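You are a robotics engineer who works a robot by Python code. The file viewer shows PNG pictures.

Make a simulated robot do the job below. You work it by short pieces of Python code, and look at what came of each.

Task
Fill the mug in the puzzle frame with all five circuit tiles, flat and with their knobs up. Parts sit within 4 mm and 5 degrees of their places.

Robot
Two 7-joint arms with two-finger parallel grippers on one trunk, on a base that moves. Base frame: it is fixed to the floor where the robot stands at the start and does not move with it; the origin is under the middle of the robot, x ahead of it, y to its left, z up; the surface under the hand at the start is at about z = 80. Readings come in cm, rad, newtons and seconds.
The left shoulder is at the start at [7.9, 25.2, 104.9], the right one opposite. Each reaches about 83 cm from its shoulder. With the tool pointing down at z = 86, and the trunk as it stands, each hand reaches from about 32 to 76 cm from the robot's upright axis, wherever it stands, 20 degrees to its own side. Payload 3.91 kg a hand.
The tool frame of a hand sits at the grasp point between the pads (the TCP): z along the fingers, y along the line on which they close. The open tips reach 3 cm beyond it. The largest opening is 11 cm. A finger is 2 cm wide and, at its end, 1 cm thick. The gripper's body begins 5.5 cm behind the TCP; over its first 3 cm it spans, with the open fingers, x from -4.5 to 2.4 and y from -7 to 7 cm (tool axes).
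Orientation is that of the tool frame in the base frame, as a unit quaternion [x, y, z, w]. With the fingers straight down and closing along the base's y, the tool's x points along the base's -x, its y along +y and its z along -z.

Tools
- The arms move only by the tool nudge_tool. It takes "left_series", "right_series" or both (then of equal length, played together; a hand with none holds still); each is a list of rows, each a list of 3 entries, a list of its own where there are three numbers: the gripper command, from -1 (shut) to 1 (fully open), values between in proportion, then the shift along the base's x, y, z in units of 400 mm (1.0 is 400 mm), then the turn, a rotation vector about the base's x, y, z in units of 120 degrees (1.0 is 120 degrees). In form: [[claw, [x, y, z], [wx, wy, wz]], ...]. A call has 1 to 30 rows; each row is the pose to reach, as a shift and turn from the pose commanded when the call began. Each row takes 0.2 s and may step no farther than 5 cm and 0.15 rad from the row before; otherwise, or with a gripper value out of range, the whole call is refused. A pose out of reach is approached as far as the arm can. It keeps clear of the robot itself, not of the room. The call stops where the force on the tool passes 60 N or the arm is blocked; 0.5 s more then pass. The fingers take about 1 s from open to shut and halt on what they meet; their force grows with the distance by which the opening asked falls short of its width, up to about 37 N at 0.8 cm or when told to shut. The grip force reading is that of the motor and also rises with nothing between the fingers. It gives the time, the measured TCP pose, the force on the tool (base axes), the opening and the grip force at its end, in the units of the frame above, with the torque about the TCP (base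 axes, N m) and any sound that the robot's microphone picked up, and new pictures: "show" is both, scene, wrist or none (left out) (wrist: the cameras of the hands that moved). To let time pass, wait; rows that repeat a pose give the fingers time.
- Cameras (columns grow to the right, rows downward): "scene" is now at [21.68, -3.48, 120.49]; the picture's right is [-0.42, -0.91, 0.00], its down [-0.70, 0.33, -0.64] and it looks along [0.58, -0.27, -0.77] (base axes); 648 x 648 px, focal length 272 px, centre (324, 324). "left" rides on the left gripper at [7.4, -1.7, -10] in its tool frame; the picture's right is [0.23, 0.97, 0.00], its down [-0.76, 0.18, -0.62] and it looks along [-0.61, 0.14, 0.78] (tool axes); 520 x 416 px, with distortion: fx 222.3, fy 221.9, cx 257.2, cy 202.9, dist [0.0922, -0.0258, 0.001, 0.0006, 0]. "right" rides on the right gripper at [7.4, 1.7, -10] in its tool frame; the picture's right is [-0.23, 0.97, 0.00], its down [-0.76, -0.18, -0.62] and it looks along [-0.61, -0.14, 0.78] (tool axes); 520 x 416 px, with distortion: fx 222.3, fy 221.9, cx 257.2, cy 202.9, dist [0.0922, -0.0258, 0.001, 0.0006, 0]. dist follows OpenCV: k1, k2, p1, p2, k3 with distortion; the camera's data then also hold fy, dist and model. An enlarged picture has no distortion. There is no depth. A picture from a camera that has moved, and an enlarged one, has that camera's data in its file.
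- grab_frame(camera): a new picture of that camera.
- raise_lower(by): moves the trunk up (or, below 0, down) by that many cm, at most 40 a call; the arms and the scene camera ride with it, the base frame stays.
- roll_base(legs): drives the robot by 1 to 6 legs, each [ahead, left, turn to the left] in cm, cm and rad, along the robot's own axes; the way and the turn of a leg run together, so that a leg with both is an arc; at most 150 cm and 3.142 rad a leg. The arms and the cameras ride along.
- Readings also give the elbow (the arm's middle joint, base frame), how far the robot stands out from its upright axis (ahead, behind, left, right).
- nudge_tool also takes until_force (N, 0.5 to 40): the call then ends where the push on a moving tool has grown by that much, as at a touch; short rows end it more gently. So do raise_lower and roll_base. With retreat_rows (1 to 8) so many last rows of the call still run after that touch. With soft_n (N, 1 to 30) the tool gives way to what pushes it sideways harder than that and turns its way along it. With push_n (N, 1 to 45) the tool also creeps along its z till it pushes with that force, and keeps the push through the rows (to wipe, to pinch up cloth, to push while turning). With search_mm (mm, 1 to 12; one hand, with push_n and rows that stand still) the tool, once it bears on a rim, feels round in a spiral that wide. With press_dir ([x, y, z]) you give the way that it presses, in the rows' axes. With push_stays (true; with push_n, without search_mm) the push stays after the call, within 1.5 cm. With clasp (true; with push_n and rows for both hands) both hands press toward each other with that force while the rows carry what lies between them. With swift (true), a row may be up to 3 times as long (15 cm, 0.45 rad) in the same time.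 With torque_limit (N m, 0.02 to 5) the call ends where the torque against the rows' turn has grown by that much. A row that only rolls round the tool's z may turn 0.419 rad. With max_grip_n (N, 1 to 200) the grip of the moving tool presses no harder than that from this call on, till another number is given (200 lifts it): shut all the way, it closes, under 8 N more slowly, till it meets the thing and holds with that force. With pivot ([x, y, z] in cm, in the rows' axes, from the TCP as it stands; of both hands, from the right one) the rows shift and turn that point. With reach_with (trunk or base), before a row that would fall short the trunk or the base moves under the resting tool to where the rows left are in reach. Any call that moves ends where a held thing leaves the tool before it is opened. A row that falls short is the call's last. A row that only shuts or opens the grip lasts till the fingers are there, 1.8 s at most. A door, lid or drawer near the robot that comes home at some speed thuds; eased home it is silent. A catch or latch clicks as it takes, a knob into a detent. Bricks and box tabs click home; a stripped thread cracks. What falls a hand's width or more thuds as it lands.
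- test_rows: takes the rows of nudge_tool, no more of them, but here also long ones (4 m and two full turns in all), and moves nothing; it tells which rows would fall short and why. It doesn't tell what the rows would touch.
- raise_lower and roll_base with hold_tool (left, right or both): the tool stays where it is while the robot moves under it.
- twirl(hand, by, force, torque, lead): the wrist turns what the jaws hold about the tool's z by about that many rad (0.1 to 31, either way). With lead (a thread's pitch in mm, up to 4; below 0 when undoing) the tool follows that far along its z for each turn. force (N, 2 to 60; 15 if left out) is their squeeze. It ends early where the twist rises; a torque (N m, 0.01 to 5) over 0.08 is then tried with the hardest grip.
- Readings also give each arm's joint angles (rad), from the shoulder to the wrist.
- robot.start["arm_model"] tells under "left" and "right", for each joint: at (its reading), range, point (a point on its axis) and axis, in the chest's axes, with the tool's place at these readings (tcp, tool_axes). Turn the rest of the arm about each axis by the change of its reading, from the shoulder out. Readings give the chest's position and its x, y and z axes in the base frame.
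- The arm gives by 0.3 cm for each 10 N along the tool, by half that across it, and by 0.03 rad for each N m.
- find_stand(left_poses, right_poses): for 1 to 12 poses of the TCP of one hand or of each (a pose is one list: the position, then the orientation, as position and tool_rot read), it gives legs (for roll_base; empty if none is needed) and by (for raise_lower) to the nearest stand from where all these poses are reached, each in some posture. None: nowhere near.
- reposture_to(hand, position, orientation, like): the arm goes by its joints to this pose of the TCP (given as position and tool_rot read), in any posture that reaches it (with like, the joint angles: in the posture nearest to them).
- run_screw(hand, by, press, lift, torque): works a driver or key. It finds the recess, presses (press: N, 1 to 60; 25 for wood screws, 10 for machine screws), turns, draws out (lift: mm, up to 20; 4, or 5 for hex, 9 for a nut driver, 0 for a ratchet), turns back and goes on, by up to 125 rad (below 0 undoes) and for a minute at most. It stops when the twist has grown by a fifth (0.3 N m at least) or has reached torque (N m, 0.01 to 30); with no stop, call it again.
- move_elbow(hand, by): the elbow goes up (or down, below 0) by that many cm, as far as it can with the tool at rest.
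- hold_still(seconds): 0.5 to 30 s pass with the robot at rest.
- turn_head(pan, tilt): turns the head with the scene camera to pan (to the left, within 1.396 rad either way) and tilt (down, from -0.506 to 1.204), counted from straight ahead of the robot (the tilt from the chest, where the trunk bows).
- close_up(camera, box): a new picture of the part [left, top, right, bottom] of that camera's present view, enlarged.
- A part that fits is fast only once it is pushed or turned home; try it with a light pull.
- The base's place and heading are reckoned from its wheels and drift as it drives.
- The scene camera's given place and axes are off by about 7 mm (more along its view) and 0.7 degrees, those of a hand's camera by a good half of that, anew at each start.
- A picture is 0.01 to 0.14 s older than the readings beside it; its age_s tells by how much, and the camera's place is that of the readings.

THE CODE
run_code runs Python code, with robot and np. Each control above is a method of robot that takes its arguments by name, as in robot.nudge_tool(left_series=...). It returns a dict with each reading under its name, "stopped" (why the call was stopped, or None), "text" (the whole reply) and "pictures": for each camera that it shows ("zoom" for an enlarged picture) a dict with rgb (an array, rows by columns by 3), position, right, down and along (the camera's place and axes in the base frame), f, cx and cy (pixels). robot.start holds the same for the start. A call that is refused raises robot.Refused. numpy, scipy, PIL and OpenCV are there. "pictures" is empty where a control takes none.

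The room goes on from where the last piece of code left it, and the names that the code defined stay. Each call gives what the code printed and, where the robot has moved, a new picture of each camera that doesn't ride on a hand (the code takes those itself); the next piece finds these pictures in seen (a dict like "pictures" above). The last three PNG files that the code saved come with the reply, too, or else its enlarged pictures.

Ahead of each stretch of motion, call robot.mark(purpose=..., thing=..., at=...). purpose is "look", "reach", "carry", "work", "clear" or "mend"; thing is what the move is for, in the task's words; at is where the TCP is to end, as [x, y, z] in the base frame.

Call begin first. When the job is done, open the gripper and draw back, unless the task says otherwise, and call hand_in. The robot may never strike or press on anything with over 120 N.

Request:
begin()

```text
The code runs in /workdir/runs/start0.
time: 0.0
left_position: [43.22, 2.05, 111.0]
left_tool_rot: [0.0, 1.0, 0.0, 0.0]
left_wrist_force: [-0.1, 1.1, 0.2]
left_ft_torque: [-0.07, -0.02, 0.01]
left_opening: 11.01
left_gripper_force: 0.1
left_joint angles: [2.454, 0.202, -1.166, 1.59, 1.913, -2.011, 1.529]
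left_elbow: [39.24, 29.5, 116.11]
right_position: [30.72, -30.39, 112.22]
right_tool_rot: [0.001, 1.0, 0.0, 0.0]
right_wrist_force: [-0.3, -0.3, 0.0]
right_ft_torque: [0.03, -0.03, 0.0]
right_opening: 11.01
right_gripper_force: 0.1
right_joint angles: [2.946, 1.171, -1.499, 2.171, -0.801, 2.011, -1.948]
right_elbow: [18.94, -54.57, 116.09]
trunk travel left (down, up): [-31.0, 20.4]
robot x, y, heading: [0.14, -0.03, 0.001]
stands out: [48.5, 31.4, 36.2, 61.4]
chest position: [6.11, 0.01, 106.02]
chest axes: [[0.8382, 0.0, -0.5454], [0.0, 1.0, 0.0], [0.5454, 0.0, 0.8382]]
head pan, tilt: [-0.438, 0.876]
at 0 s; pictures: scene
```

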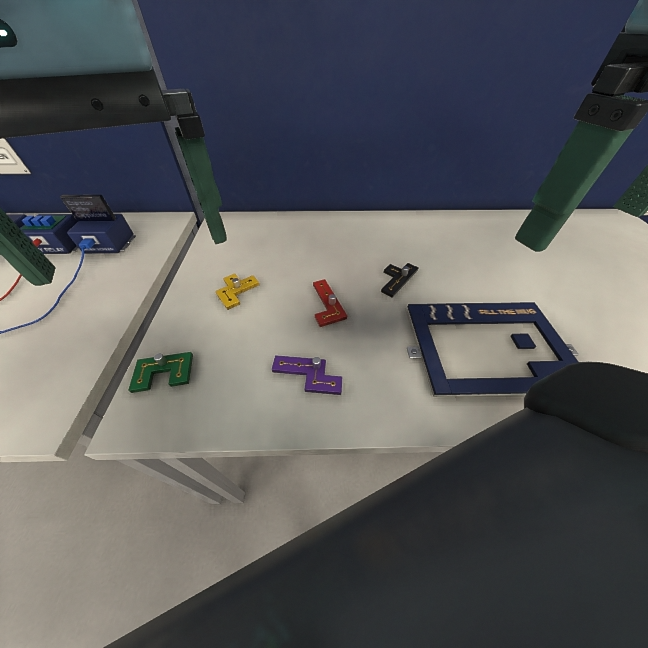

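```python
print(robot.start.keys())
s=robot.start['pictures']['scene']
print({k:v for k,v in s.items() if k!='rgb'})
from PIL import Image
Z={}
def cu(name,cam,box):
    r=robot.close_up(camera=cam,box=box)
    p=r['pictures']['zoom']; Z[name]=p
    Image.fromarray(p['rgb']).save(name+'.png')
    print(name,p['rgb'].shape,{k:v for k,v in p.items() if k!='rgb'})
    return p
cu('frame','scene',[395,250,595,450])
cu('tilesA','scene',[200,240,440,420])
cu('tilesB','scene',[110,250,290,430])
```

```text
dict_keys(['stopped', 'text', 'time', 'left_position', 'left_tool_rot', 'left_wrist_force', 'left_ft_torque', 'left_opening', 'left_gripper_force', 'left_joint angles', 'left_elbow', 'right_position', 'right_tool_rot', 'right_wrist_force', 'right_ft_torque', 'right_opening', 'right_gripper_force', 'right_joint angles', 'right_elbow', 'trunk travel left (down, up)', 'robot x, y, heading', 'stands out', 'chest position', 'chest axes', 'head pan, tilt', 'pictures', 'arm_model'])
{'position': array([ 21.68,  -3.48, 120.49]), 'right': array([-0.4242, -0.9056,  0.    ]), 'down': array([-0.6953,  0.3257, -0.6407]), 'along': array([ 0.5802, -0.2718, -0.7678]), 'f': 272.0, 'cx': 324.0, 'cy': 324.0, 'age_s': 0.034}
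frame (648, 648, 3) {'position': array([ 21.68,  -3.48, 120.49]), 'right': array([-0.4242, -0.9056,  0.    ]), 'down': array([-0.6953,  0.3257, -0.6407]), 'along': array([ 0.5802, -0.2718, -0.7678]), 'f': 881.1, 'cx': -230.0, 'cy': 239.8, 'age_s': 0.034}
tilesA (648, 648, 3) {'position': array([ 21.68,  -3.48, 120.49]), 'right': array([-0.4242, -0.9056,  0.    ]), 'down': array([-0.6953,  0.3257, -0.6407]), 'along': array([ 0.5802, -0.2718, -0.7678]), 'f': 734.3, 'cx': 334.8, 'cy': 307.8, 'age_s': 0.034}
tilesB (648, 648, 3) {'position': array([ 21.68,  -3.48, 120.49]), 'right': array([-0.4242, -0.9056,  0.    ]), 'down': array([-0.6953,  0.3257, -0.6407]), 'along': array([ 0.5802, -0.2718, -0.7678]), 'f': 979.0, 'cx': 770.4, 'cy': 266.4, 'age_s': 0.034}
at 0 s; pictures: frame.png, tilesA.png, tilesB.png
```

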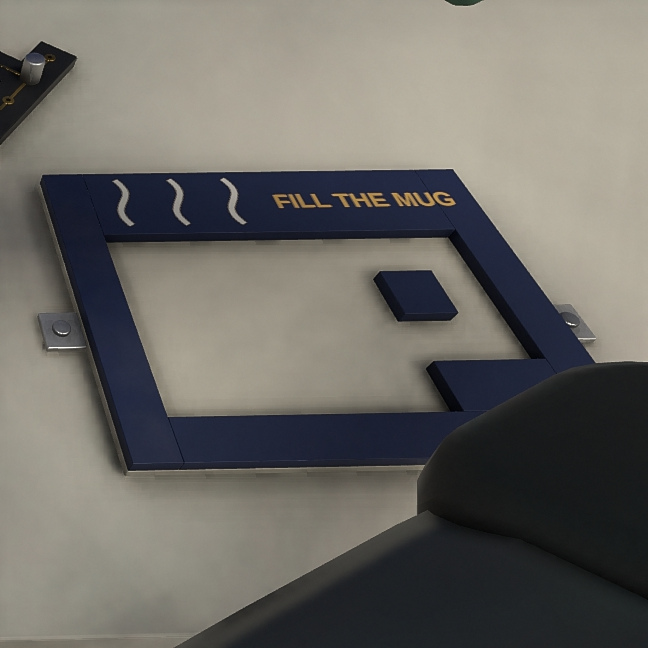

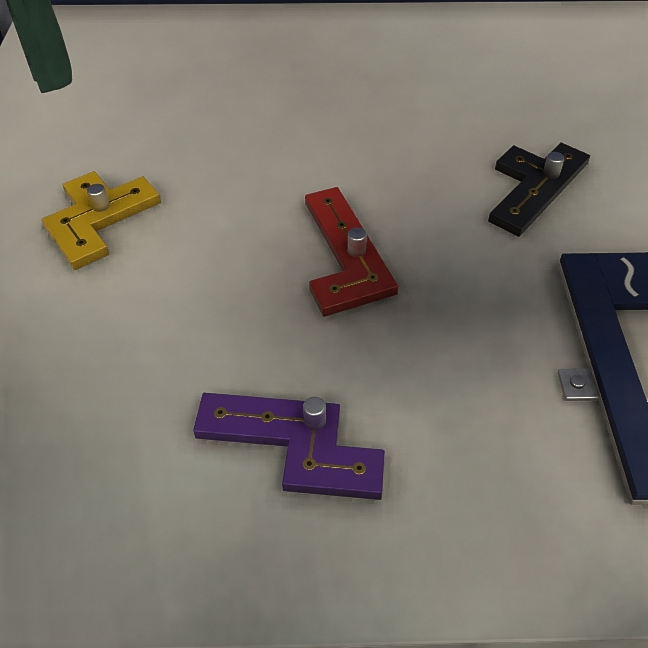

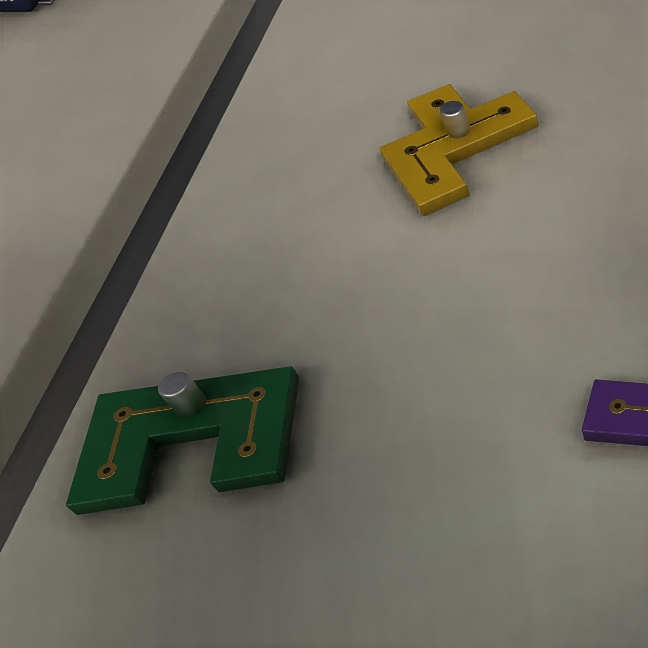

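```python
import cv2
P={}
def gf(name,cam):
    r=robot.grab_frame(camera=cam); p=r['pictures'][cam]; P[name]=p
    Image.fromarray(p['rgb']).save(name+'.png')
    print(name,{k:v for k,v in p.items() if k!='rgb'})
    return p
gf('L0','left');gf('R0','right')
def proj(p,X):
    X=np.atleast_2d(np.array(X,float))-p['position']
    x=X@p['right'];y=X@p['down'];z=X@p['along']
    x=x/z;y=y/z
    if 'dist' in p and p['dist'] is not None:
        k1,k2,p1,p2,k3=p['dist'];r2=x*x+y*y
        g=1+k1*r2+k2*r2**2+k3*r2**3
        x,y=x*g+2*p1*x*y+p2*(r2+2*x*x), y*g+p1*(r2+2*y*y)+2*p2*x*y
    return np.stack([p['cx']+p['f']*x,p['cy']+p.get('fy',p['f'])*y],1)
def ray(p,uv):
    uv=np.atleast_2d(np.array(uv,float))
    if 'dist' in p and p['dist'] is not None:
        K=np.array([[p['f'],0,p['cx']],[0,p.get('fy',p['f']),p['cy']],[0,0,1]])
        n=cv2.undistortPoints(uv.reshape(-1,1,2),K,np.array(p['dist'],float)).reshape(-1,2)
    else:
        n=np.stack([(uv[:,0]-p['cx'])/p['f'],(uv[:,1]-p['cy'])/p.get('fy',p['f'])],1)
    return n[:,:1]*p['right']+n[:,1:]*p['down']+p['along']
def bp(p,uv,z):
    d=ray(p,uv); t=(z-p['position'][2])/d[:,2]
    return p['position']+d*t[:,None]
def ortho(p,x0,x1,y0,y1,z,s=20):
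    # picture up = +x, picture left = +y
    xs=x1-(np.arange(int((x1-x0)*s))+.5)/s; ys=y1-(np.arange(int((y1-y0)*s))+.5)/s
    Y,X=np.meshgrid(ys,xs)
    uv=proj(p,np.stack([X.ravel(),Y.ravel(),np.full(X.size,z)],1)).astype(np.float32)
    return cv2.remap(p['rgb'],uv[:,0].reshape(X.shape),uv[:,1].reshape(X.shape),cv2.INTER_CUBIC)
Image.fromarray(ortho(s,15,85,-65,25,81,10)).save('o.png')
```

```text
L0 {'position': array([ 35.9 ,   0.33, 120.98]), 'right': array([-2.292e-01,  9.734e-01, -5.000e-04]), 'down': array([0.7597, 0.1792, 0.6251]), 'along': array([ 0.6086,  0.1428, -0.7805]), 'f': 222.3, 'cx': 257.2, 'cy': 202.9, 'fy': 221.9, 'dist': array([ 0.0922, -0.0258,  0.001 ,  0.0006,  0.    ]), 'model': 'radial', 'age_s': 0.019}
R0 {'position': array([ 23.25, -28.69, 122.12]), 'right': array([2.285e-01, 9.735e-01, 6.000e-04]), 'down': array([ 0.7624, -0.1792,  0.6219]), 'along': array([ 0.6056, -0.1417, -0.7832]), 'f': 222.3, 'cx': 257.2, 'cy': 202.9, 'fy': 221.9, 'dist': array([ 0.0922, -0.0258,  0.001 ,  0.0006,  0.    ]), 'model': 'radial', 'age_s': 0.021}
at 0 s; pictures: L0.png, R0.png, o.png
```

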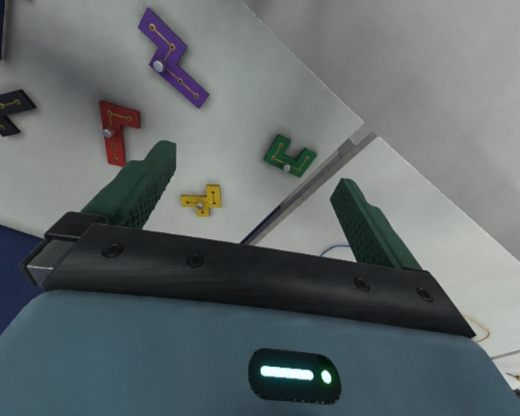

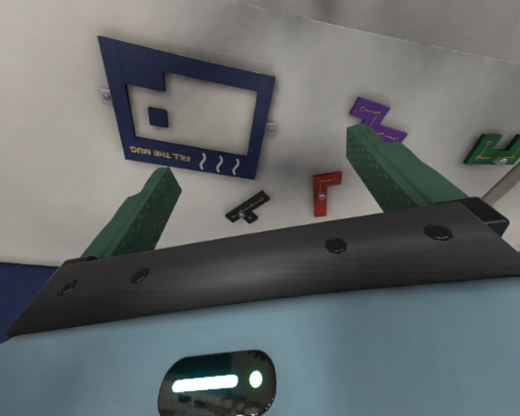

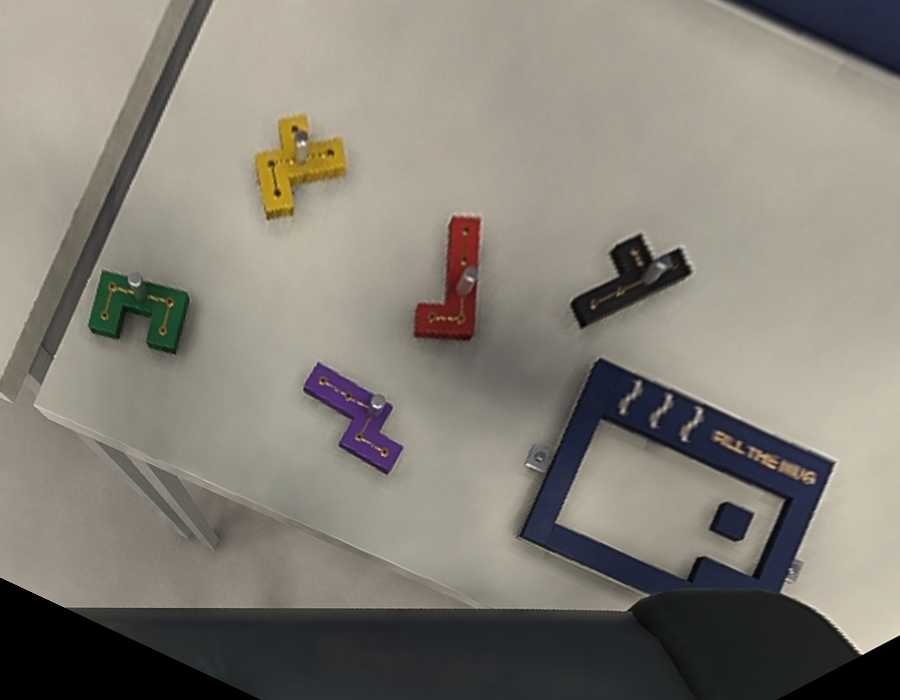

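```python
cu('Rframe','right',[85,10,295,220])
cu('Rtiles','right',[210,80,420,290])
cu('Ltiles','left',[85,0,325,240])
```

```text
Rframe (417, 520, 3) {'position': array([ 23.25, -28.69, 122.12]), 'right': array([2.285e-01, 9.735e-01, 6.000e-04]), 'down': array([ 0.7624, -0.1792,  0.6219]), 'along': array([ 0.6056, -0.1417, -0.7832]), 'f': 461.3, 'cx': 392.2, 'cy': 381.7, 'age_s': 0.021}
Rtiles (417, 520, 3) {'position': array([ 23.25, -28.69, 122.12]), 'right': array([2.285e-01, 9.735e-01, 6.000e-04]), 'down': array([ 0.7624, -0.1792,  0.6219]), 'along': array([ 0.6056, -0.1417, -0.7832]), 'f': 450.9, 'cx': 149.0, 'cy': 243.3, 'age_s': 0.021}
Ltiles (417, 520, 3) {'position': array([ 35.9 ,   0.33, 120.98]), 'right': array([-2.292e-01,  9.734e-01, -5.000e-04]), 'down': array([0.7597, 0.1792, 0.6251]), 'along': array([ 0.6086,  0.1428, -0.7805]), 'f': 403.9, 'cx': 349.0, 'cy': 350.2, 'age_s': 0.019}
at 0 s; pictures: Rframe.png, Rtiles.png, Ltiles.png
```

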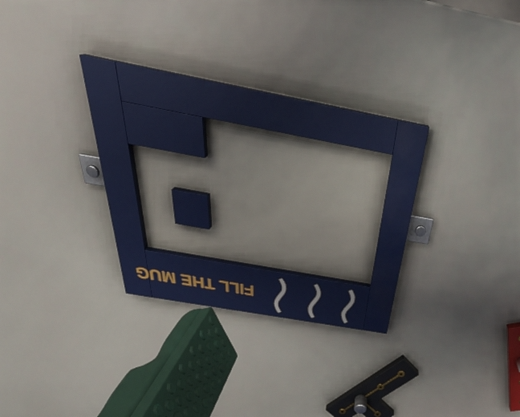

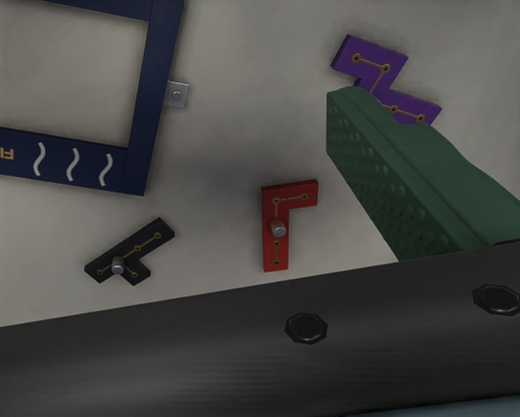

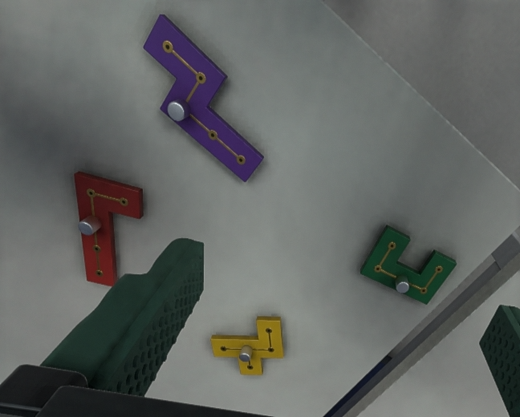

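```python
# cells (u right, v up) seen from above, knob at origin
T={'F':[(0,0),(0,1),(1,0),(-1,0),(-1,-1)],
   'L':[(0,0),(0,1),(0,2),(0,-1),(-1,-1)],
   'Y':[(0,0),(1,0),(-1,0),(-2,0),(0,1)],
   'N':[(0,0),(-1,0),(-2,0),(0,-1),(1,-1)],
   'U':[(0,0),(-1,0),(1,0),(-1,-1),(1,-1)]}
free={(c,r) for c in range(7) for r in range(4)}-{(5,2),(5,0),(6,0)}
def rot(c,k):
    for _ in range(k): c=[(-b,a) for a,b in c]
    return c
sols=[]
def solve(fr,left,acc):
    if not left: sols.append(acc);return
    c0=min(fr)
    for n in left:
        for k in range(4):
            cs=rot(T[n],k)
            for a in cs:
                o=(c0[0]-a[0],c0[1]-a[1])
                S={(x+o[0],y+o[1]) for x,y in cs}
                if S<=fr: solve(fr-S,[m for m in left if m!=n],acc+[(n,k,o,S)])
solve(free,list(T),[])
for so in sols:
    print([(n,k,o) for n,k,o,S in so])
    for r in range(3,-1,-1):
        print(''.join(next((n if (c,r)==o else n.lower() for n,k,o,S in so if (c,r) in S),'#') for c in range(7)))
import io,contextlib
with contextlib.redirect_stdout(io.StringIO()):
    for n,c in dict(U=(161,371),F=(237,291),L=(330,302),N=(307,374),Y=(400,279)).items():
        cu('S'+n,'scene',[c[0]-54,c[1]-54,c[0]+54,c[1]+54])
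    cu('Sfr1','scene',[400,292,508,400]);cu('Sfr2','scene',[476,292,584,400])
Image.fromarray(np.hstack([Z['SU']['rgb'],Z['SF']['rgb']])).save('a.png')
Image.fromarray(np.hstack([Z['SL']['rgb'],Z['SN']['rgb']])).save('b.png')
Image.fromarray(np.hstack([Z['Sfr1']['rgb'],Z['Sfr2']['rgb']])).save('c.png')
```

```text
[('F', 0, (1, 1)), ('U', 0, (1, 3)), ('Y', 0, (3, 0)), ('N', 2, (4, 1)), ('L', 1, (5, 3))]
uUullLl
ufunn#l
fFfyNnn
fyyYy##
at 0 s; pictures: a.png, b.png, c.png
```

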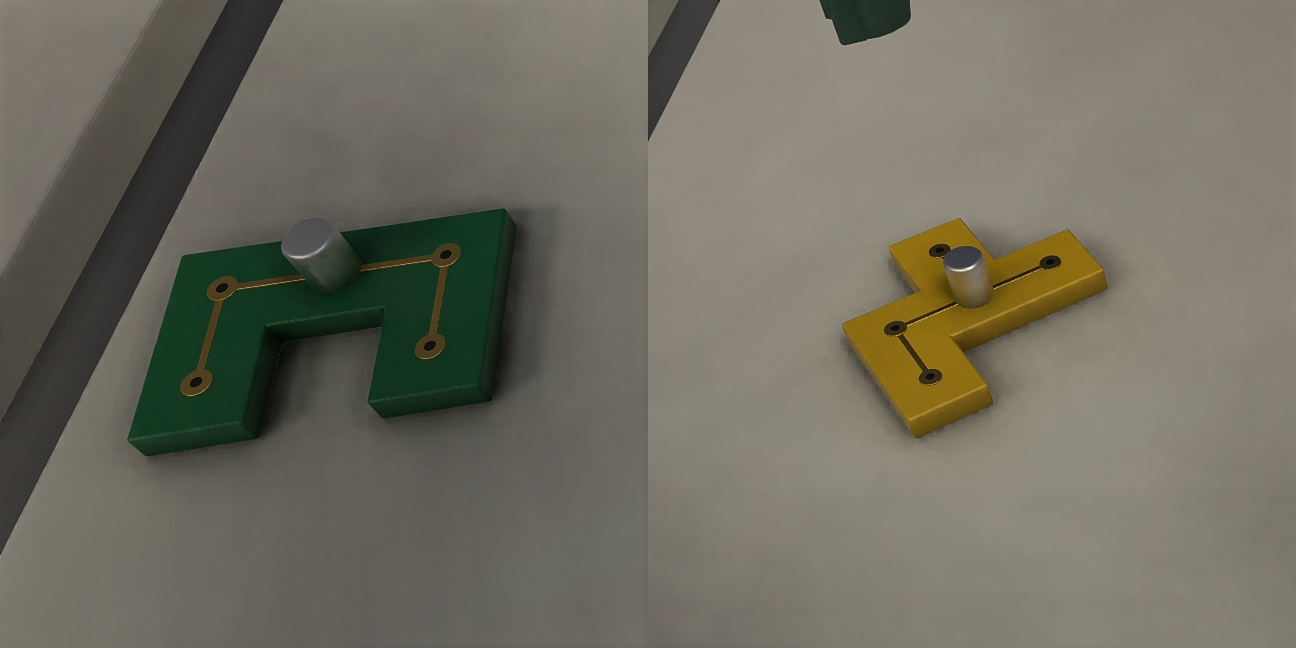

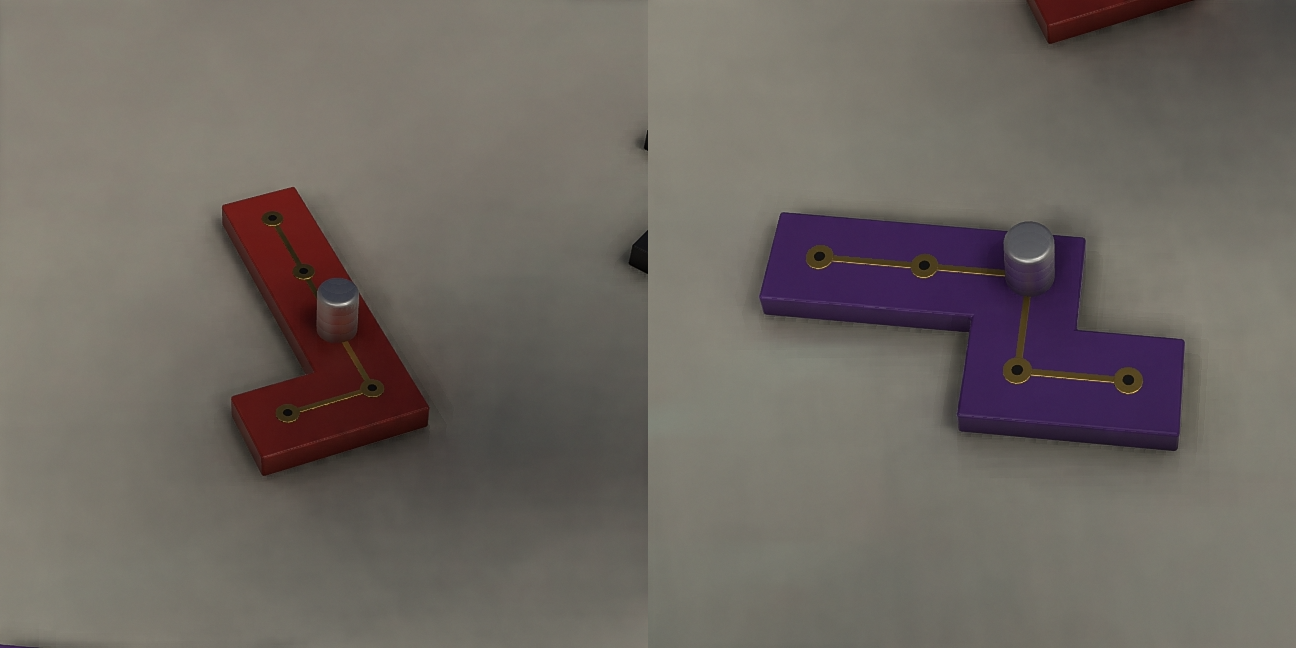

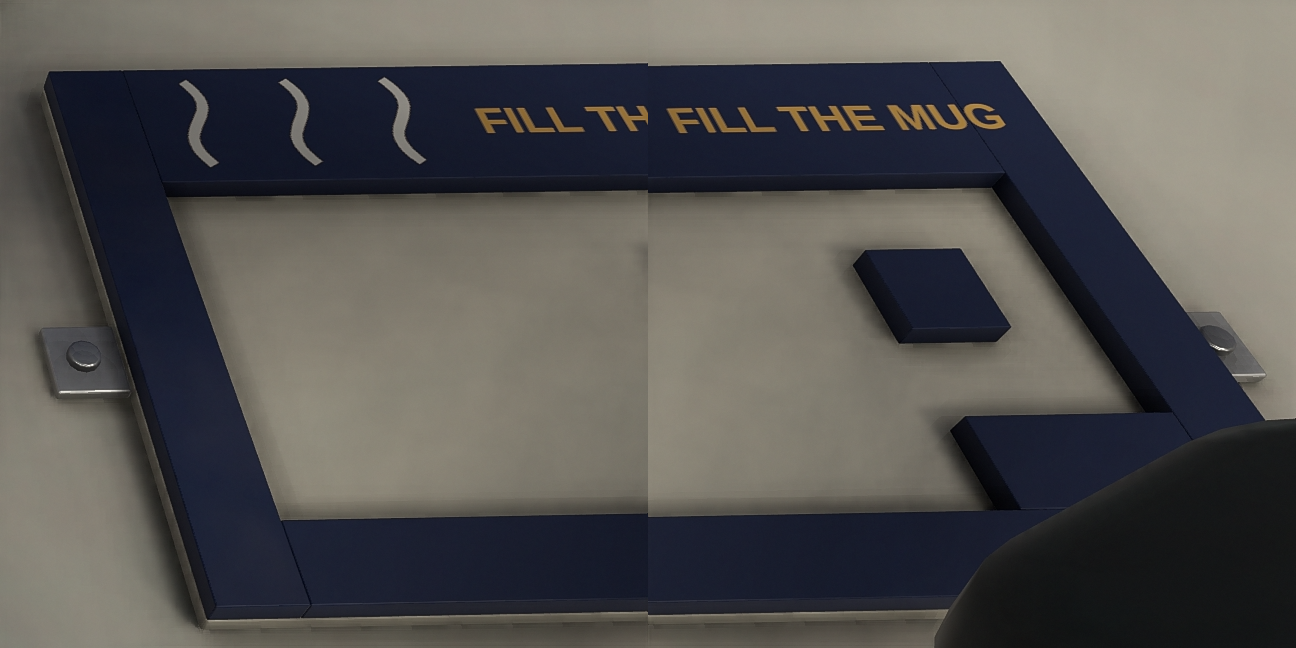

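```python
with contextlib.redirect_stdout(io.StringIO()):
    for n,c,h in [('N',(173,58),56),('L',(120,130),42),('F',(201,199),35),('U',(290,156),35)]:
        cu('L'+n,'left',[c[0]-h*1.25,c[1]-h,c[0]+h*1.25,c[1]+h])
    for n,c,h in [('Y',(248,207),35),('L',(326,193),35),('N',(378,120),35),('U',(476,150),35)]:
        cu('R'+n,'right',[c[0]-h*1.25,c[1]-h,c[0]+h*1.25,c[1]+h])
def grid(ns,fn):
    ims=[Z[n]['rgb'] for n in ns]
    H=max(i.shape[0] for i in ims);W=max(i.shape[1] for i in ims)
    o=np.zeros((H*((len(ims)+1)//2),W*2,3),np.uint8)
    for k,i in enumerate(ims): o[(k//2)*H:(k//2)*H+i.shape[0],(k%2)*W:(k%2)*W+i.shape[1]]=i
    Image.fromarray(o).save(fn);print(fn,H,W)
grid(['LN','LL','LF','LU'],'a.png');grid(['RY','RL','RN','RU'],'b.png');grid(['SY'],'c.png')
```

```text
a.png 417 520
b.png 417 520
c.png 648 648
at 0 s; pictures: a.png, b.png, c.png
```

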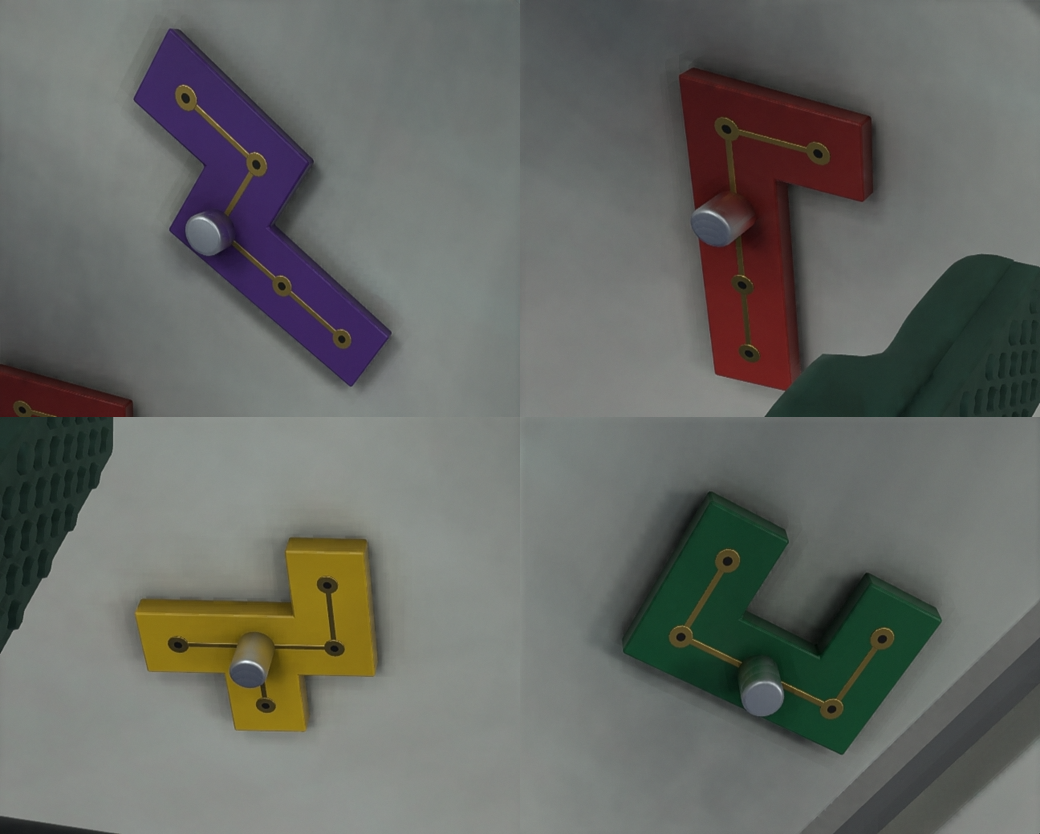

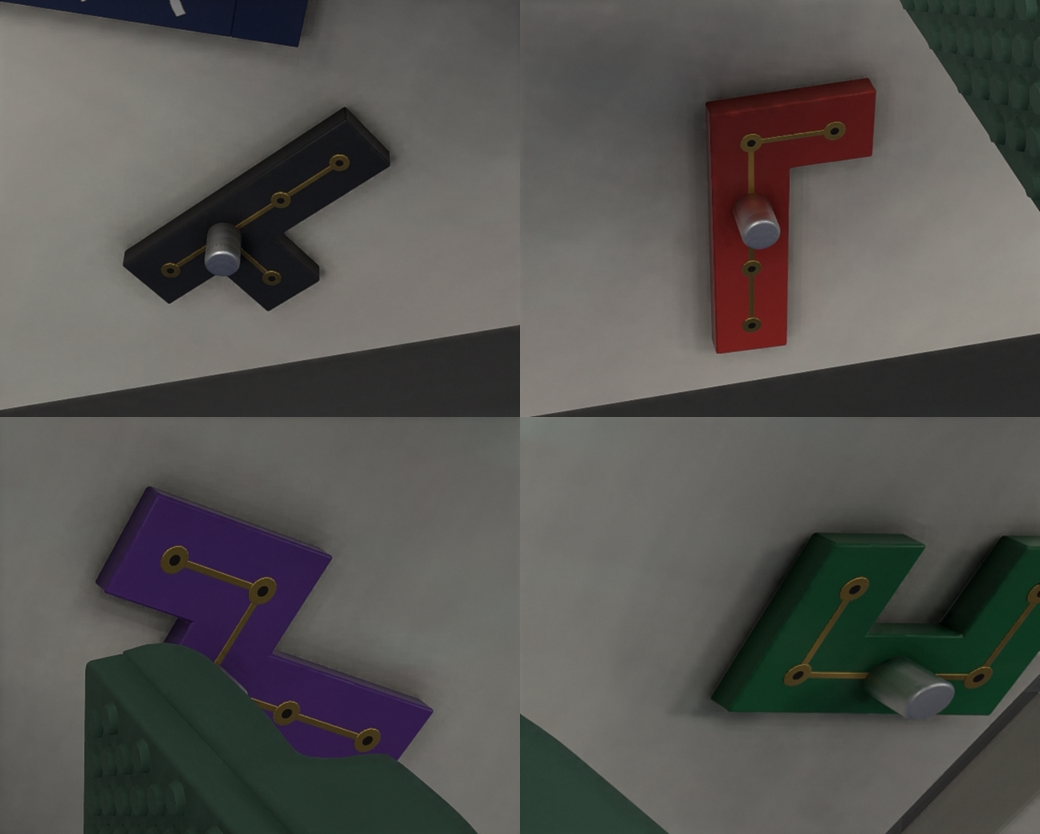

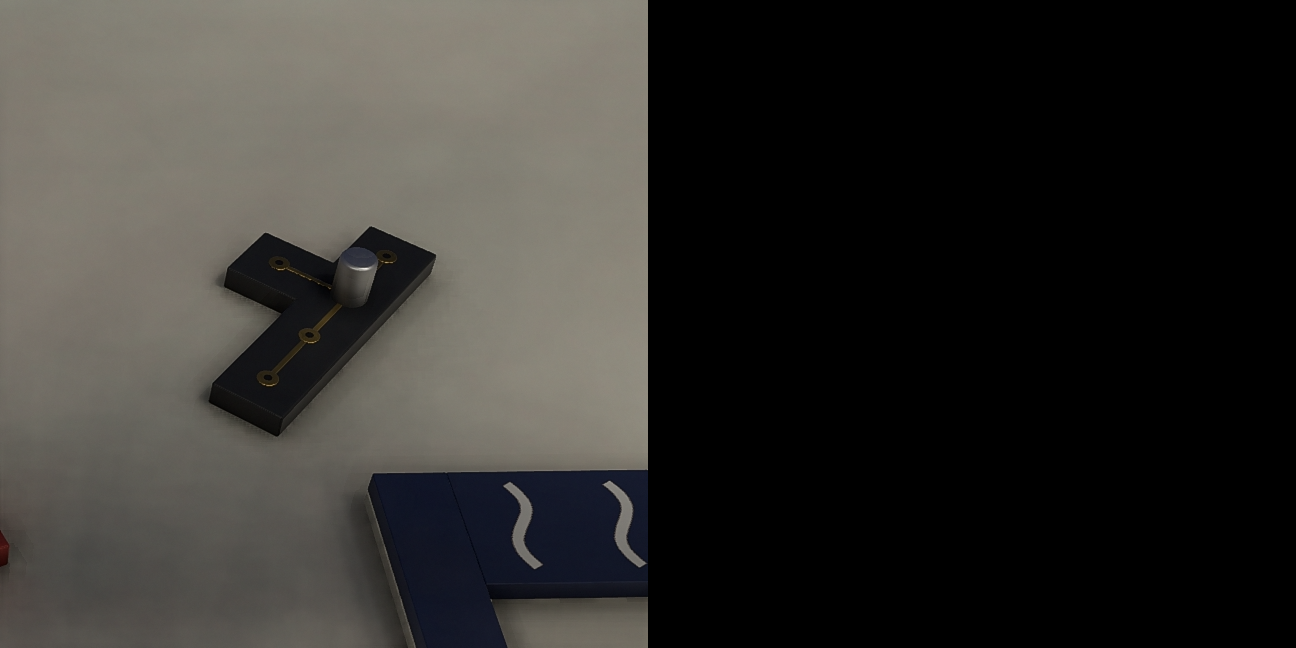

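```python
from scipy.optimize import least_squares
from scipy.spatial.transform import Rotation as Rot
def refine(p,uv,r=7):
    # centre of the dark hole in a pad
    g=p['rgb'].astype(float); g=g[...,0]+g[...,1]
    u,v=uv
    return (u,v)
OBS=[]
def add(pic,cam,spec,uv,off=(0,0),sig=1.0):
    OBS.append((Z[pic] if isinstance(pic,str) else pic,cam,spec,np.array(uv,float)-np.array(off),sig,pic if isinstance(pic,str) else ''))
def addt(pic,cam,n,d,off=(0,0)):
    for k,uv in d.items():
        if k=='k': add(pic,cam,('t',n,0,0,'k'),uv,off,1.5)
        else: add(pic,cam,('t',n,k[0],k[1],'t'),uv,off)
addt('SU','scene','U',{(-1,0):(222,288),(1,0):(446,254.5),(-1,-1):(196,382),(1,-1):(430,345.5),'k':(308,238)})
addt('SF','scene','F',{(0,1):(940,250),(1,0):(1050,262),(-1,0):(896,328),(-1,-1):(930,376.5),'k':(963,258)},(648,0))
addt('SL','scene','L',{(0,2):(272,218),(0,1):(303.5,271.5),(0,-1):(372,387.5),(-1,-1):(287.5,412.5),'k':(338,291)})
addt('SN','scene','N',{(-2,0):(819.5,256.5),(-1,0):(924,265.5),(0,-1):(1017,370),(1,-1):(1128,380),'k':(1029,241)},(648,0))
addt('SY','scene','Y',{(-2,0):(268,378),(-1,0):(309,335.5),(0,1):(279,263),(1,0):(386,257),'k':(359,258)})
addt('LN','left','N',{(1,-1):(185.5,97.5),(0,-1):(256,164),(-1,0):(282,286),(-2,0):(341.5,339),'k':(205,234)})
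addt('LL','left','L',{(0,-1):(727,128.5),(-1,-1):(818,153.5),(0,1):(742,284.5),(0,2):(749,353),'k':(713,226)},(520,0))
addt('LF','left','F',{(1,0):(178,644.5),(-1,0):(334.5,648.5),(-1,-1):(327,585),(0,1):(266,706),'k':(248,673)},(0,417))
addt('LU','left','U',{(1,0):(681,636.5),(1,-1):(728,561),(-1,0):(831.5,709),(-1,-1):(882.5,638.5),'k':(763,698)},(520,417))
addt('RY','right','Y',{(1,0):(170.5,270),(-1,0):(281,200),(-2,0):(339.5,162.5),(0,1):(271.5,278),'k':(222,263)})
addt('RL','right','L',{(0,-1):(751,143),(-1,-1):(834.5,131),(0,1):(752,268.5),(0,2):(752,324.5),'k':(762,233)},(520,0))
addt('RN','right','N',{(1,-1):(175,559.5),(0,-1):(263,590.5),(-1,0):(287,713),(-2,0):(368,740)},(0,417))
addt('RU','right','U',{(1,0):(798,675),(1,-1):(854.5,588.5),(-1,0):(978,677.5),'k':(931,699)},(520,417))
add('SN','scene',('t','N',1.5,-1.5,'b'),(1177,450),(648,0),3)
add('SU','scene',('t','U',-1.5,-1.5,'b'),(147,456),(0,0),3)
# frame: (col,row,signs of the gap)
def addf(pic,cam,d,off=(0,0),sig=1.5):
    for k,uv in d.items(): add(pic,cam,('f',)+FC[k[:3]]+('b' if k.endswith('_') else 't',),uv,off,sig)
FC={'iTL':(-.5,3.5,-1,1),'iTR':(6.5,3.5,1,1),'iBL':(-.5,-.5,-1,-1),'hBR':(6.5,.5,1,-1),'bTL':(4.5,.5,1,-1),'bBL':(4.5,-.5,1,-1),
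    'sTL':(4.5,2.5,1,-1),'sTR':(5.5,2.5,-1,-1),'sBL':(4.5,1.5,1,1),'sBR':(5.5,1.5,-1,1)}
addf('Sfr1','scene',{'iTL':(163,182),'iBL':(282,520.5)})
addf('Sfr2','scene',{'iTR':(1005,173),'sTL':(866,249.5),'sTR':(961,248.5),'sBR':(1011,327),'sBL':(913,328.5),'bTL':(966,416.5),'hBR':(1173,412),'sBL_':(900,343),'sTL_':(853,265),'bTL_':(951,431)},(648,0))
with contextlib.redirect_stdout(io.StringIO()):
    cu('Rf1','right',[110,60,197,130]);cu('Rf2','right',[110,95,197,165]);cu('Rf3','right',[200,60,287,130]);cu('Rf4','right',[190,110,277,180])
grid(['Rf1','Rf2','Rf3','Rf4'],'a.png')
names=['p','zt','hk','th','zf','hf','g','fx','fy','fa']
X={'p':3,'zt':81,'hk':2,'th':1,'zf':81,'hf':1,'g':.1,'fx':32,'fy':-33,'fa':-0.42}
for n,(x,y,a) in dict(U=(55.5,11,-.3),F=(69,-5,.2),L=(56,-21,0),N=(44,-12,-.5),Y=(57,-40,.45)).items():
    X[n+'x'],X[n+'y'],X[n+'a']=x,y,a-np.pi/2
X['fa']-=np.pi/2
PRI={}
for c,st,sr in [('scene',.5,.009),('left',.3,.005),('right',.3,.005)]:
    for i in range(6):
        X[c+str(i)]=0.;PRI[c+str(i)]=(0,st if i<3 else sr)
def R2(a): return np.array([[np.cos(a),-np.sin(a)],[np.sin(a),np.cos(a)]])
def cor(p,cam,X):
    A=np.stack([p['right'],p['down'],p['along']],1)
    t=np.array([X[cam+str(i)] for i in range(3)]);w=np.array([X[cam+str(i)] for i in range(3,6)])
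    B=A@Rot.from_rotvec(w).as_matrix()
    q=dict(p);q['position']=p['position']+A@t;q['right'],q['down'],q['along']=B.T
    return q
def pt(sp,X):
    if sp[0]=='t':
        _,n,u,v,h=sp
        xy=np.array([X[n+'x'],X[n+'y']])+R2(X[n+'a'])@np.array([u,v])*X['p']
        return np.r_[xy,X['zt']+X.get(n+'dz',0)+{'t':0,'k':X['hk'],'b':-X['th']}[h]]
    if sp[0]=='f':
        _,c,r,a,b,h=sp
        xy=np.array([X['fx'],X['fy']])+R2(X['fa'])@(np.array([c,r])*X['p']+np.array([a,b])*X['g'])
        return np.r_[xy,X['zf']-(X['hf'] if h=='b' else 0)]
def fit(show=True,thr=2.5):
    global X,SD
    ks=list(X)
    def res(v):
        D=dict(zip(ks,v));o=[];cc={}
        for p,cam,sp,uv,sg,nm in OBS:
            if id(p) not in cc: cc[id(p)]=cor(p,cam,D)
            o+=list((proj(cc[id(p)],pt(sp,D))[0]-uv)/sg)
        o+=[(D[k]-m)/s for k,(m,s) in PRI.items()]
        return np.array(o)
    r=least_squares(res,[X[k] for k in ks],loss='soft_l1',f_scale=2,x_scale='jac')
    X=dict(zip(ks,r.x));C=np.linalg.pinv(r.jac.T@r.jac);SD=dict(zip(ks,np.sqrt(np.diag(C))))
    e=res(r.x)[:2*len(OBS)].reshape(-1,2)
    print('rms',np.sqrt((e**2).mean()))
    for o,ee in zip(OBS,e):
        if np.abs(ee).max()>thr: print(o[5],o[2],ee.round(1))
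    if show: print('; '.join(f'{k} {X[k]:.3f}±{SD[k]:.3f}' for k in ks))
fit()
```

```text
a.png 417 520
rms 0.3824426591287863
p 3.035±0.042; zt 80.352±0.617; hk 1.696±0.034; th 0.989±0.126; zf 80.648±0.640; hf 0.755±0.041; g 0.024±0.012; fx 33.340±0.284; fy -32.974±0.357; fa -1.983±0.004; Ux 55.725±0.476; Uy 11.139±0.410; Ua -1.818±0.004; Fx 69.715±0.652; Fy -5.077±0.273; Fa -1.374±0.006; Lx 56.486±0.478; Ly -21.658±0.254; La -1.627±0.004; Nx 43.966±0.338; Ny -12.583±0.214; Na -2.103±0.004; Yx 57.804±0.503; Yy -40.689±0.443; Ya -1.122±0.005; scene0 -0.087±0.234; scene1 0.493±0.267; scene2 -0.318±0.256; scene3 0.008±0.002; scene4 0.002±0.003; scene5 -0.005±0.003; left0 0.078±0.255; left1 -0.146±0.251; left2 -0.311±0.264; left3 0.008±0.003; left4 -0.000±0.003; left5 0.003±0.003; right0 -0.013±0.292; right1 0.347±0.254; right2 0.484±0.254; right3 -0.001±0.003; right4 -0.001±0.003; right5 0.001±0.003
at 0 s; pictures: Rf3.png, Rf4.png, a.png
```

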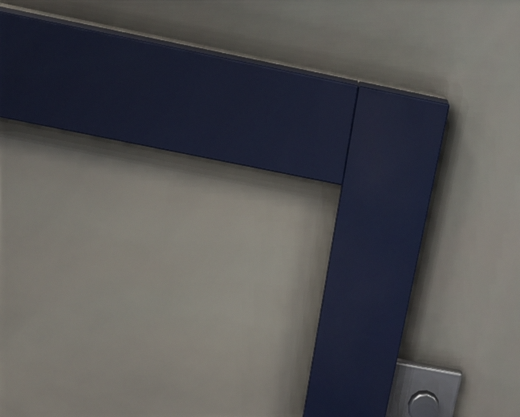

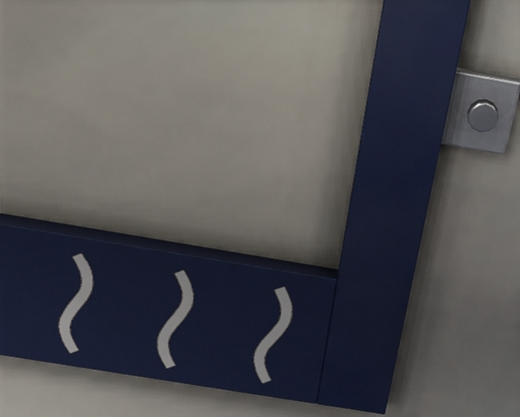

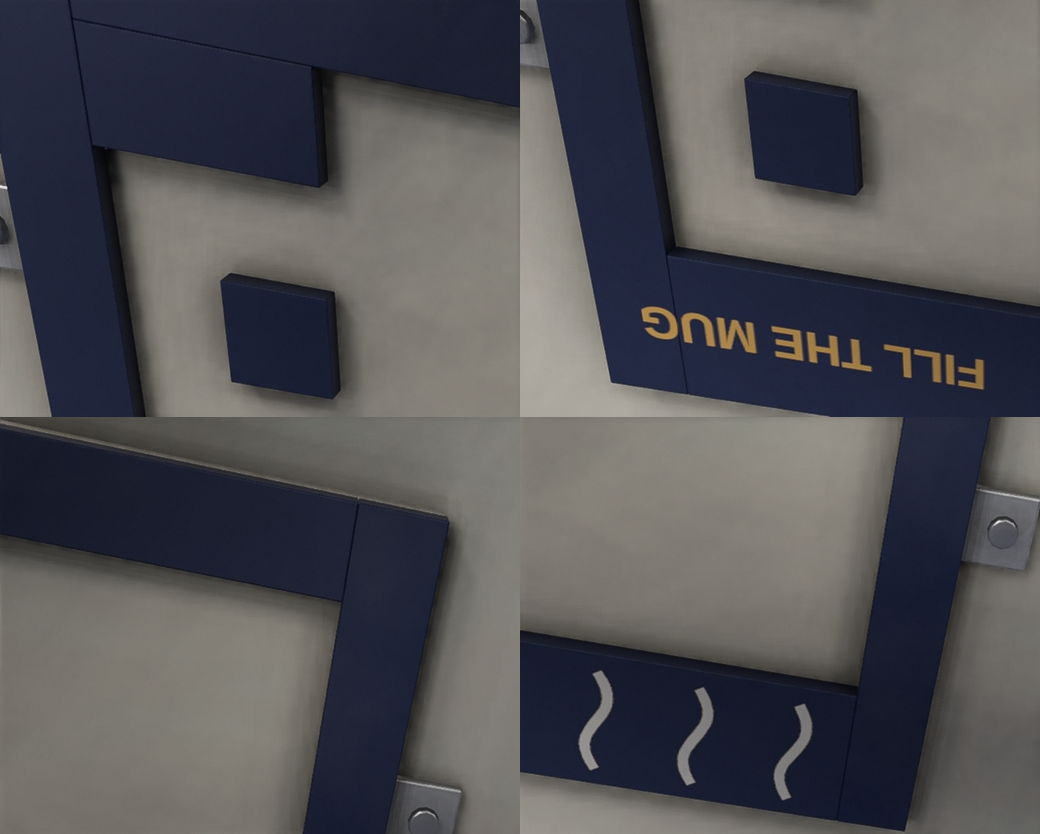

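```python
addf('Rf1','right',{'hBR':(92,146),'bTL':(319,187),'bBL':(311,66),'sBR':(221,281),'sTR':(231.5,381.5),'sTL':(333,399),'sBL':(327,299)})
addf('Rf2','right',{'iTR':(666,255),'sBR':(745,79),'sTR':(755.5,178.5),'sTL':(856,195.5),'sBL':(850,96)},(520,0))
addf('Rf3','right',{'iBL':(342,184)})
addf('Rf4','right',{'iTL':(336,279)})
fit()
am=robot.start['arm_model']['right'];print(am)
SOL={n:(k,o) for n,k,o,S in sols[0]}
def target(n):
    k,o=SOL[n]
    return np.array([X['fx'],X['fy']])+R2(X['fa'])@(np.array(o)*X['p']), X['fa']+k*np.pi/2
wrap=lambda a:(a+np.pi)%(2*np.pi)-np.pi
for n in T: print(n,target(n),wrap(target(n)[1]-X[n+'a']))
Q0=Rot.from_quat([0,1,0,0])
def RY(a): return Rot.from_rotvec([0,0,a])*Q0
ST=robot.start
def rows_to(ps,hand='right'):
    p0=np.array(ST[hand+'_position']);r0=Rot.from_quat(ST[hand+'_tool_rot'])
    return [[g,list((np.array(p)-p0)/40),list((RY(a)*r0.inv()).as_rotvec()/np.radians(120))] for g,p,a in ps]
for n in T:
    t,a=target(n);d=wrap(a-X[n+'a'])
    for y0 in ([0,.6] if n!='N' else [1.5,2.0]):
        if n=='L': y0-=1.2
        r=robot.test_rows(right_series=rows_to([(0,[X[n+'x'],X[n+'y'],92],y0),(0,[X[n+'x'],X[n+'y'],83.5],y0),(0,[X[n+'x'],X[n+'y'],90],y0),(0,[*((t+[X[n+'x'],X[n+'y']])/2),90],y0+d/2),(0,[*t,90],y0+d),(0,[*t,83.5],y0+d)]))
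        print(n,y0,r['text'])
```

```text
rms 0.3875856599649385
p 3.036±0.042; zt 80.314±0.614; hk 1.698±0.034; th 0.990±0.127; zf 80.664±0.617; hf 0.750±0.040; g 0.020±0.007; fx 33.338±0.271; fy -32.972±0.337; fa -1.983±0.004; Ux 55.737±0.471; Uy 11.114±0.408; Ua -1.818±0.004; Fx 69.752±0.644; Fy -5.105±0.271; Fa -1.373±0.006; Lx 56.517±0.472; Ly -21.700±0.251; La -1.627±0.004; Nx 43.980±0.335; Ny -12.611±0.212; Na -2.103±0.004; Yx 57.850±0.496; Yy -40.761±0.438; Ya -1.122±0.005; scene0 -0.082±0.234; scene1 0.533±0.269; scene2 -0.295±0.250; scene3 0.009±0.002; scene4 0.003±0.002; scene5 -0.005±0.003; left0 0.086±0.256; left1 -0.180±0.254; left2 -0.290±0.257; left3 0.007±0.003; left4 -0.001±0.003; left5 0.002±0.003; right0 -0.012±0.292; right1 0.417±0.250; right2 0.442±0.244; right3 0.000±0.002; right4 -0.003±0.002; right5 0.000±0.003
{'at': [2.94542, 1.17042, -1.49941, 2.17171, -0.80058, 2.00992, -1.94691], 'range': [[-1.15192, 2.96706], [-0.40143, 2.56563], [-2.56563, 2.56563], [0.03491, 2.51327], [-2.86234, 2.86234], [-2.00713, 2.00713], [-3.00197, 3.00197]], 'point': [[2.0, -18.2, 0.0], [2.0, -25.2, 0.0], [2.76, -34.39, 3.82], [4.85, -54.68, 15.47], [5.69, -48.03, 23.26], [6.67, -30.46, 34.51], [9.67, -30.45, 29.9]], 'axis': [[0.0, -1.0, 0.0], [0.9808, 0.0, -0.1949], [0.0759, -0.9209, 0.3822], [-0.9911, -0.0278, 0.1299], [0.047, 0.8413, 0.5385], [-0.7793, 0.3681, -0.5071], [0.5456, 0.0006, -0.8381]], 'slides': [False, False, False, False, False, False, False], 'tcp': [17.04, -30.45, 18.58], 'tool_axes': [[-0.8381, 0.0009, -0.5456], [0.0004, 1.0, 0.001], [0.5456, 0.0006, -0.8381]]}
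F (array([ 34.90438274, -36.96961449]), np.float64(-1.9827904345239287)) -0.609355168902832
L (array([ 35.6053469 , -50.52804958]), np.float64(-0.4119941077290321)) 1.2149175552652318
Y (array([ 29.69129795, -41.31753068]), np.float64(-1.9827904345239287)) -0.8610055925099256
N (array([ 31.25743071, -45.31496479]), np.float64(1.1588022190658644)) -3.021435400808711
U (array([ 40.46794961, -39.40091584]), np.float64(-1.9827904345239287)) -0.1645039679262954
F 0 right hand would fall short: row 1, 2, 3 (row 1: the arm is stretched; short by 1.1 cm and 0.0 rad; another posture of the arm reaches the last pose; with reach_with the robot looks for a place from which the rows are in reach)
F 0.6 right hand would fall short: row 1, 2, 3 (row 1: joint 7 at its end (1 is at the shoulder); short by 3.9 cm and 0.052 rad; another posture of the arm reaches the last pose; with reach_with the robot looks for a place from which the rows are in reach)
L -1.2 every row is in reach
L -0.6 right hand would fall short: row 5, 6 (row 5: joint 7 at its end (1 is at the shoulder); short by 6.2 cm and 0.209 rad; another posture of the arm reaches the last pose; with reach_with the robot looks for a place from which the rows are in reach)
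Y 0 every row is in reach
Y 0.6 right hand would fall short: row 1, 2, 3, 4 (row 1: joint 7 at its end (1 is at the shoulder); short by 7.4 cm and 0.122 rad; another posture of the arm reaches the last pose; with reach_with the robot looks for a place from which the rows are in reach)
N 1.5 right hand would fall short: row 1, 2, 3, 4 (row 1: joint 6, 7 at its end (1 is at the shoulder); short by 3.4 cm and 0.175 rad; another posture of the arm reaches the last pose; with reach_with the robot looks for a place from which the rows are in reach)
N 2.0 right hand would fall short: row 1, 2, 3, 4 (row 1: joint 6, 7 at its end (1 is at the shoulder); short by 9.5 cm and 0.646 rad; another posture of the arm reaches the last pose; with reach_with the robot looks for a place from which the rows are in reach)
U 0 right hand would fall short: row 1, 2, 3, 4 (row 1: the arm would meet the other arm; short by 25.5 cm and 0.0 rad; another posture of the arm reaches the last pose; with reach_with the robot looks for a place from which the rows are in reach)
U 0.6 right hand would fall short: row 1, 2, 3, 4 (row 1: the arm would meet the other arm; short by 25.5 cm and 0.297 rad; another posture of the arm reaches the last pose; with reach_with the robot looks for a place from which the rows are in reach)
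at 0 s; pictures: scene
```

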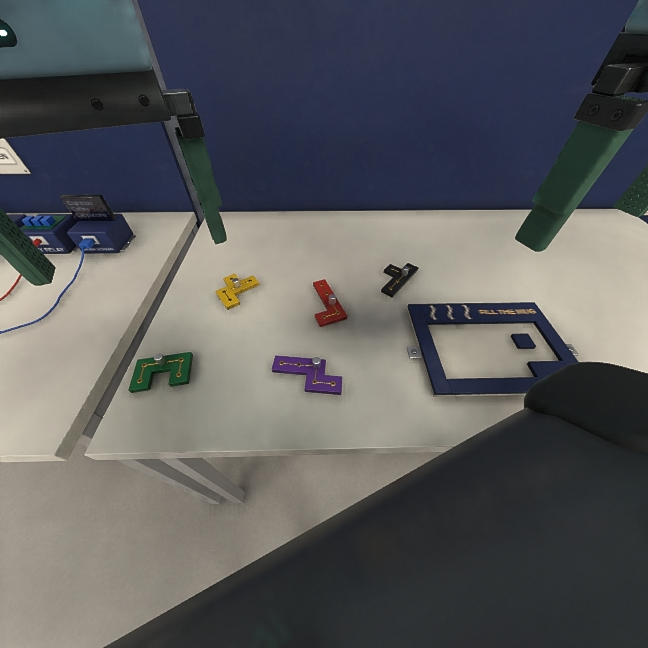

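```python
def RT(a,tilt=0):
    # yaw a; tilt leans the fingers outward (away from the camera side) about the closing line
    return Rot.from_rotvec([0,0,a])*Rot.from_rotvec([0,-tilt,0])*Q0
def rows2(ps,hand='right'):
    p0=np.array(ST[hand+'_position']);r0=Rot.from_quat(ST[hand+'_tool_rot'])
    return [[g,list((np.array(p)-p0)/40),list((R*r0.inv()).as_rotvec()/np.radians(120))] for g,p,R in ps]
def tst(n,y0,tilt=0,Lp=(36,33,111)):
    t,a=target(n);d=wrap(a-X[n+'a']);k=np.array([X[n+'x'],X[n+'y']])
    ps=[(0,[40,-35,100],RT(y0/2,tilt)),(0,[*k,89],RT(y0,tilt)),(0,[*k,83.5],RT(y0,tilt)),(0,[*k,88],RT(y0,tilt)),(0,[*((t+k)/2),90],RT(y0+d/2,tilt)),(0,[*t,87],RT(y0+d,tilt)),(0,[*t,83.5],RT(y0+d,tilt))]
    r=robot.test_rows(right_series=rows2(ps),left_series=rows2([(1,Lp,RT(0))]*len(ps),'left'))
    print(n,y0,tilt,r['text'][:200])
for n,ys in dict(Y=[0,-.4],L=[-1.2,-1.5],N=[.2,0,-.3],U=[0,-.3,-.6],F=[0,-.3,-.6]).items():
    for y in ys: tst(n,y)
for y in [.2,0,-.3]:
    for tl in [.1,.17]: tst('F',y,tl)
# inset of the tile edges
for pic,n,uv,off in [('SU','U',(128,439),0),('SU','U',(506,208),0),('SN','N',(781,212),648),('SN','N',(1185,339),648),('SN','N',(958,415),648),('SN','N',(1085,237),648)]:
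    w=bp(cor(Z[pic],'scene',X),np.array(uv)-[off,0],X['zt'])[0]
    print(n,R2(-X[n+'a'])@(w[:2]-[X[n+'x'],X[n+'y']])/X['p']*3)
w=bp(cor(Z['SN'],'scene',X),[(1004-648,241),(1054-648,241)],X['zt']+X['hk']);print('knob d',np.linalg.norm(w[0]-w[1]))
```

```text
Y 0 0 every row is in reach
Y -0.4 0 every row is in reach
L -1.2 0 every row is in reach
L -1.5 0 every row is in reach
N 0.2 0 every row is in reach
N 0 0 every row is in reach
N -0.3 0 right hand would fall short: row 6, 7 (row 6: joint 7 at its end (1 is at the shoulder); short by 8.5 cm and 2.251 rad; another posture of the arm reaches the last pose; with reach_with the robot look
U 0 0 every row is in reach
U -0.3 0 every row is in reach
U -0.6 0 every row is in reach
F 0 0 right hand would fall short: row 2, 3, 4 (row 2: the arm is stretched; short by 0.8 cm and 0.0 rad; another posture of the arm reaches the last pose; with reach_with the robot looks for a place from w
F -0.3 0 right hand would fall short: row 2, 3, 4 (row 2: the arm is stretched; short by 0.8 cm and 0.0 rad; another posture of the arm reaches the last pose; with reach_with the robot looks for a place from w
F -0.6 0 right hand would fall short: row 2, 3, 4 (row 2: the arm is stretched; short by 0.8 cm and 0.0 rad; another posture of the arm reaches the last pose; with reach_with the robot looks for a place from w
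F 0.2 0.1 every row is in reach
F 0.2 0.17 every row is in reach
F 0 0.1 every row is in reach
F 0 0.17 every row is in reach
F -0.3 0.1 every row is in reach
F -0.3 0.17 every row is in reach
U [-4.35532105 -4.45001348]
U [4.48502816 1.35428526]
N [-7.40254799  1.37662132]
N [ 4.46416054 -1.61378226]
N [-1.39369954 -4.47166888]
N [1.43941803 1.39801629]
knob d 1.3856602350669553
at 0 s; pictures: scene
```

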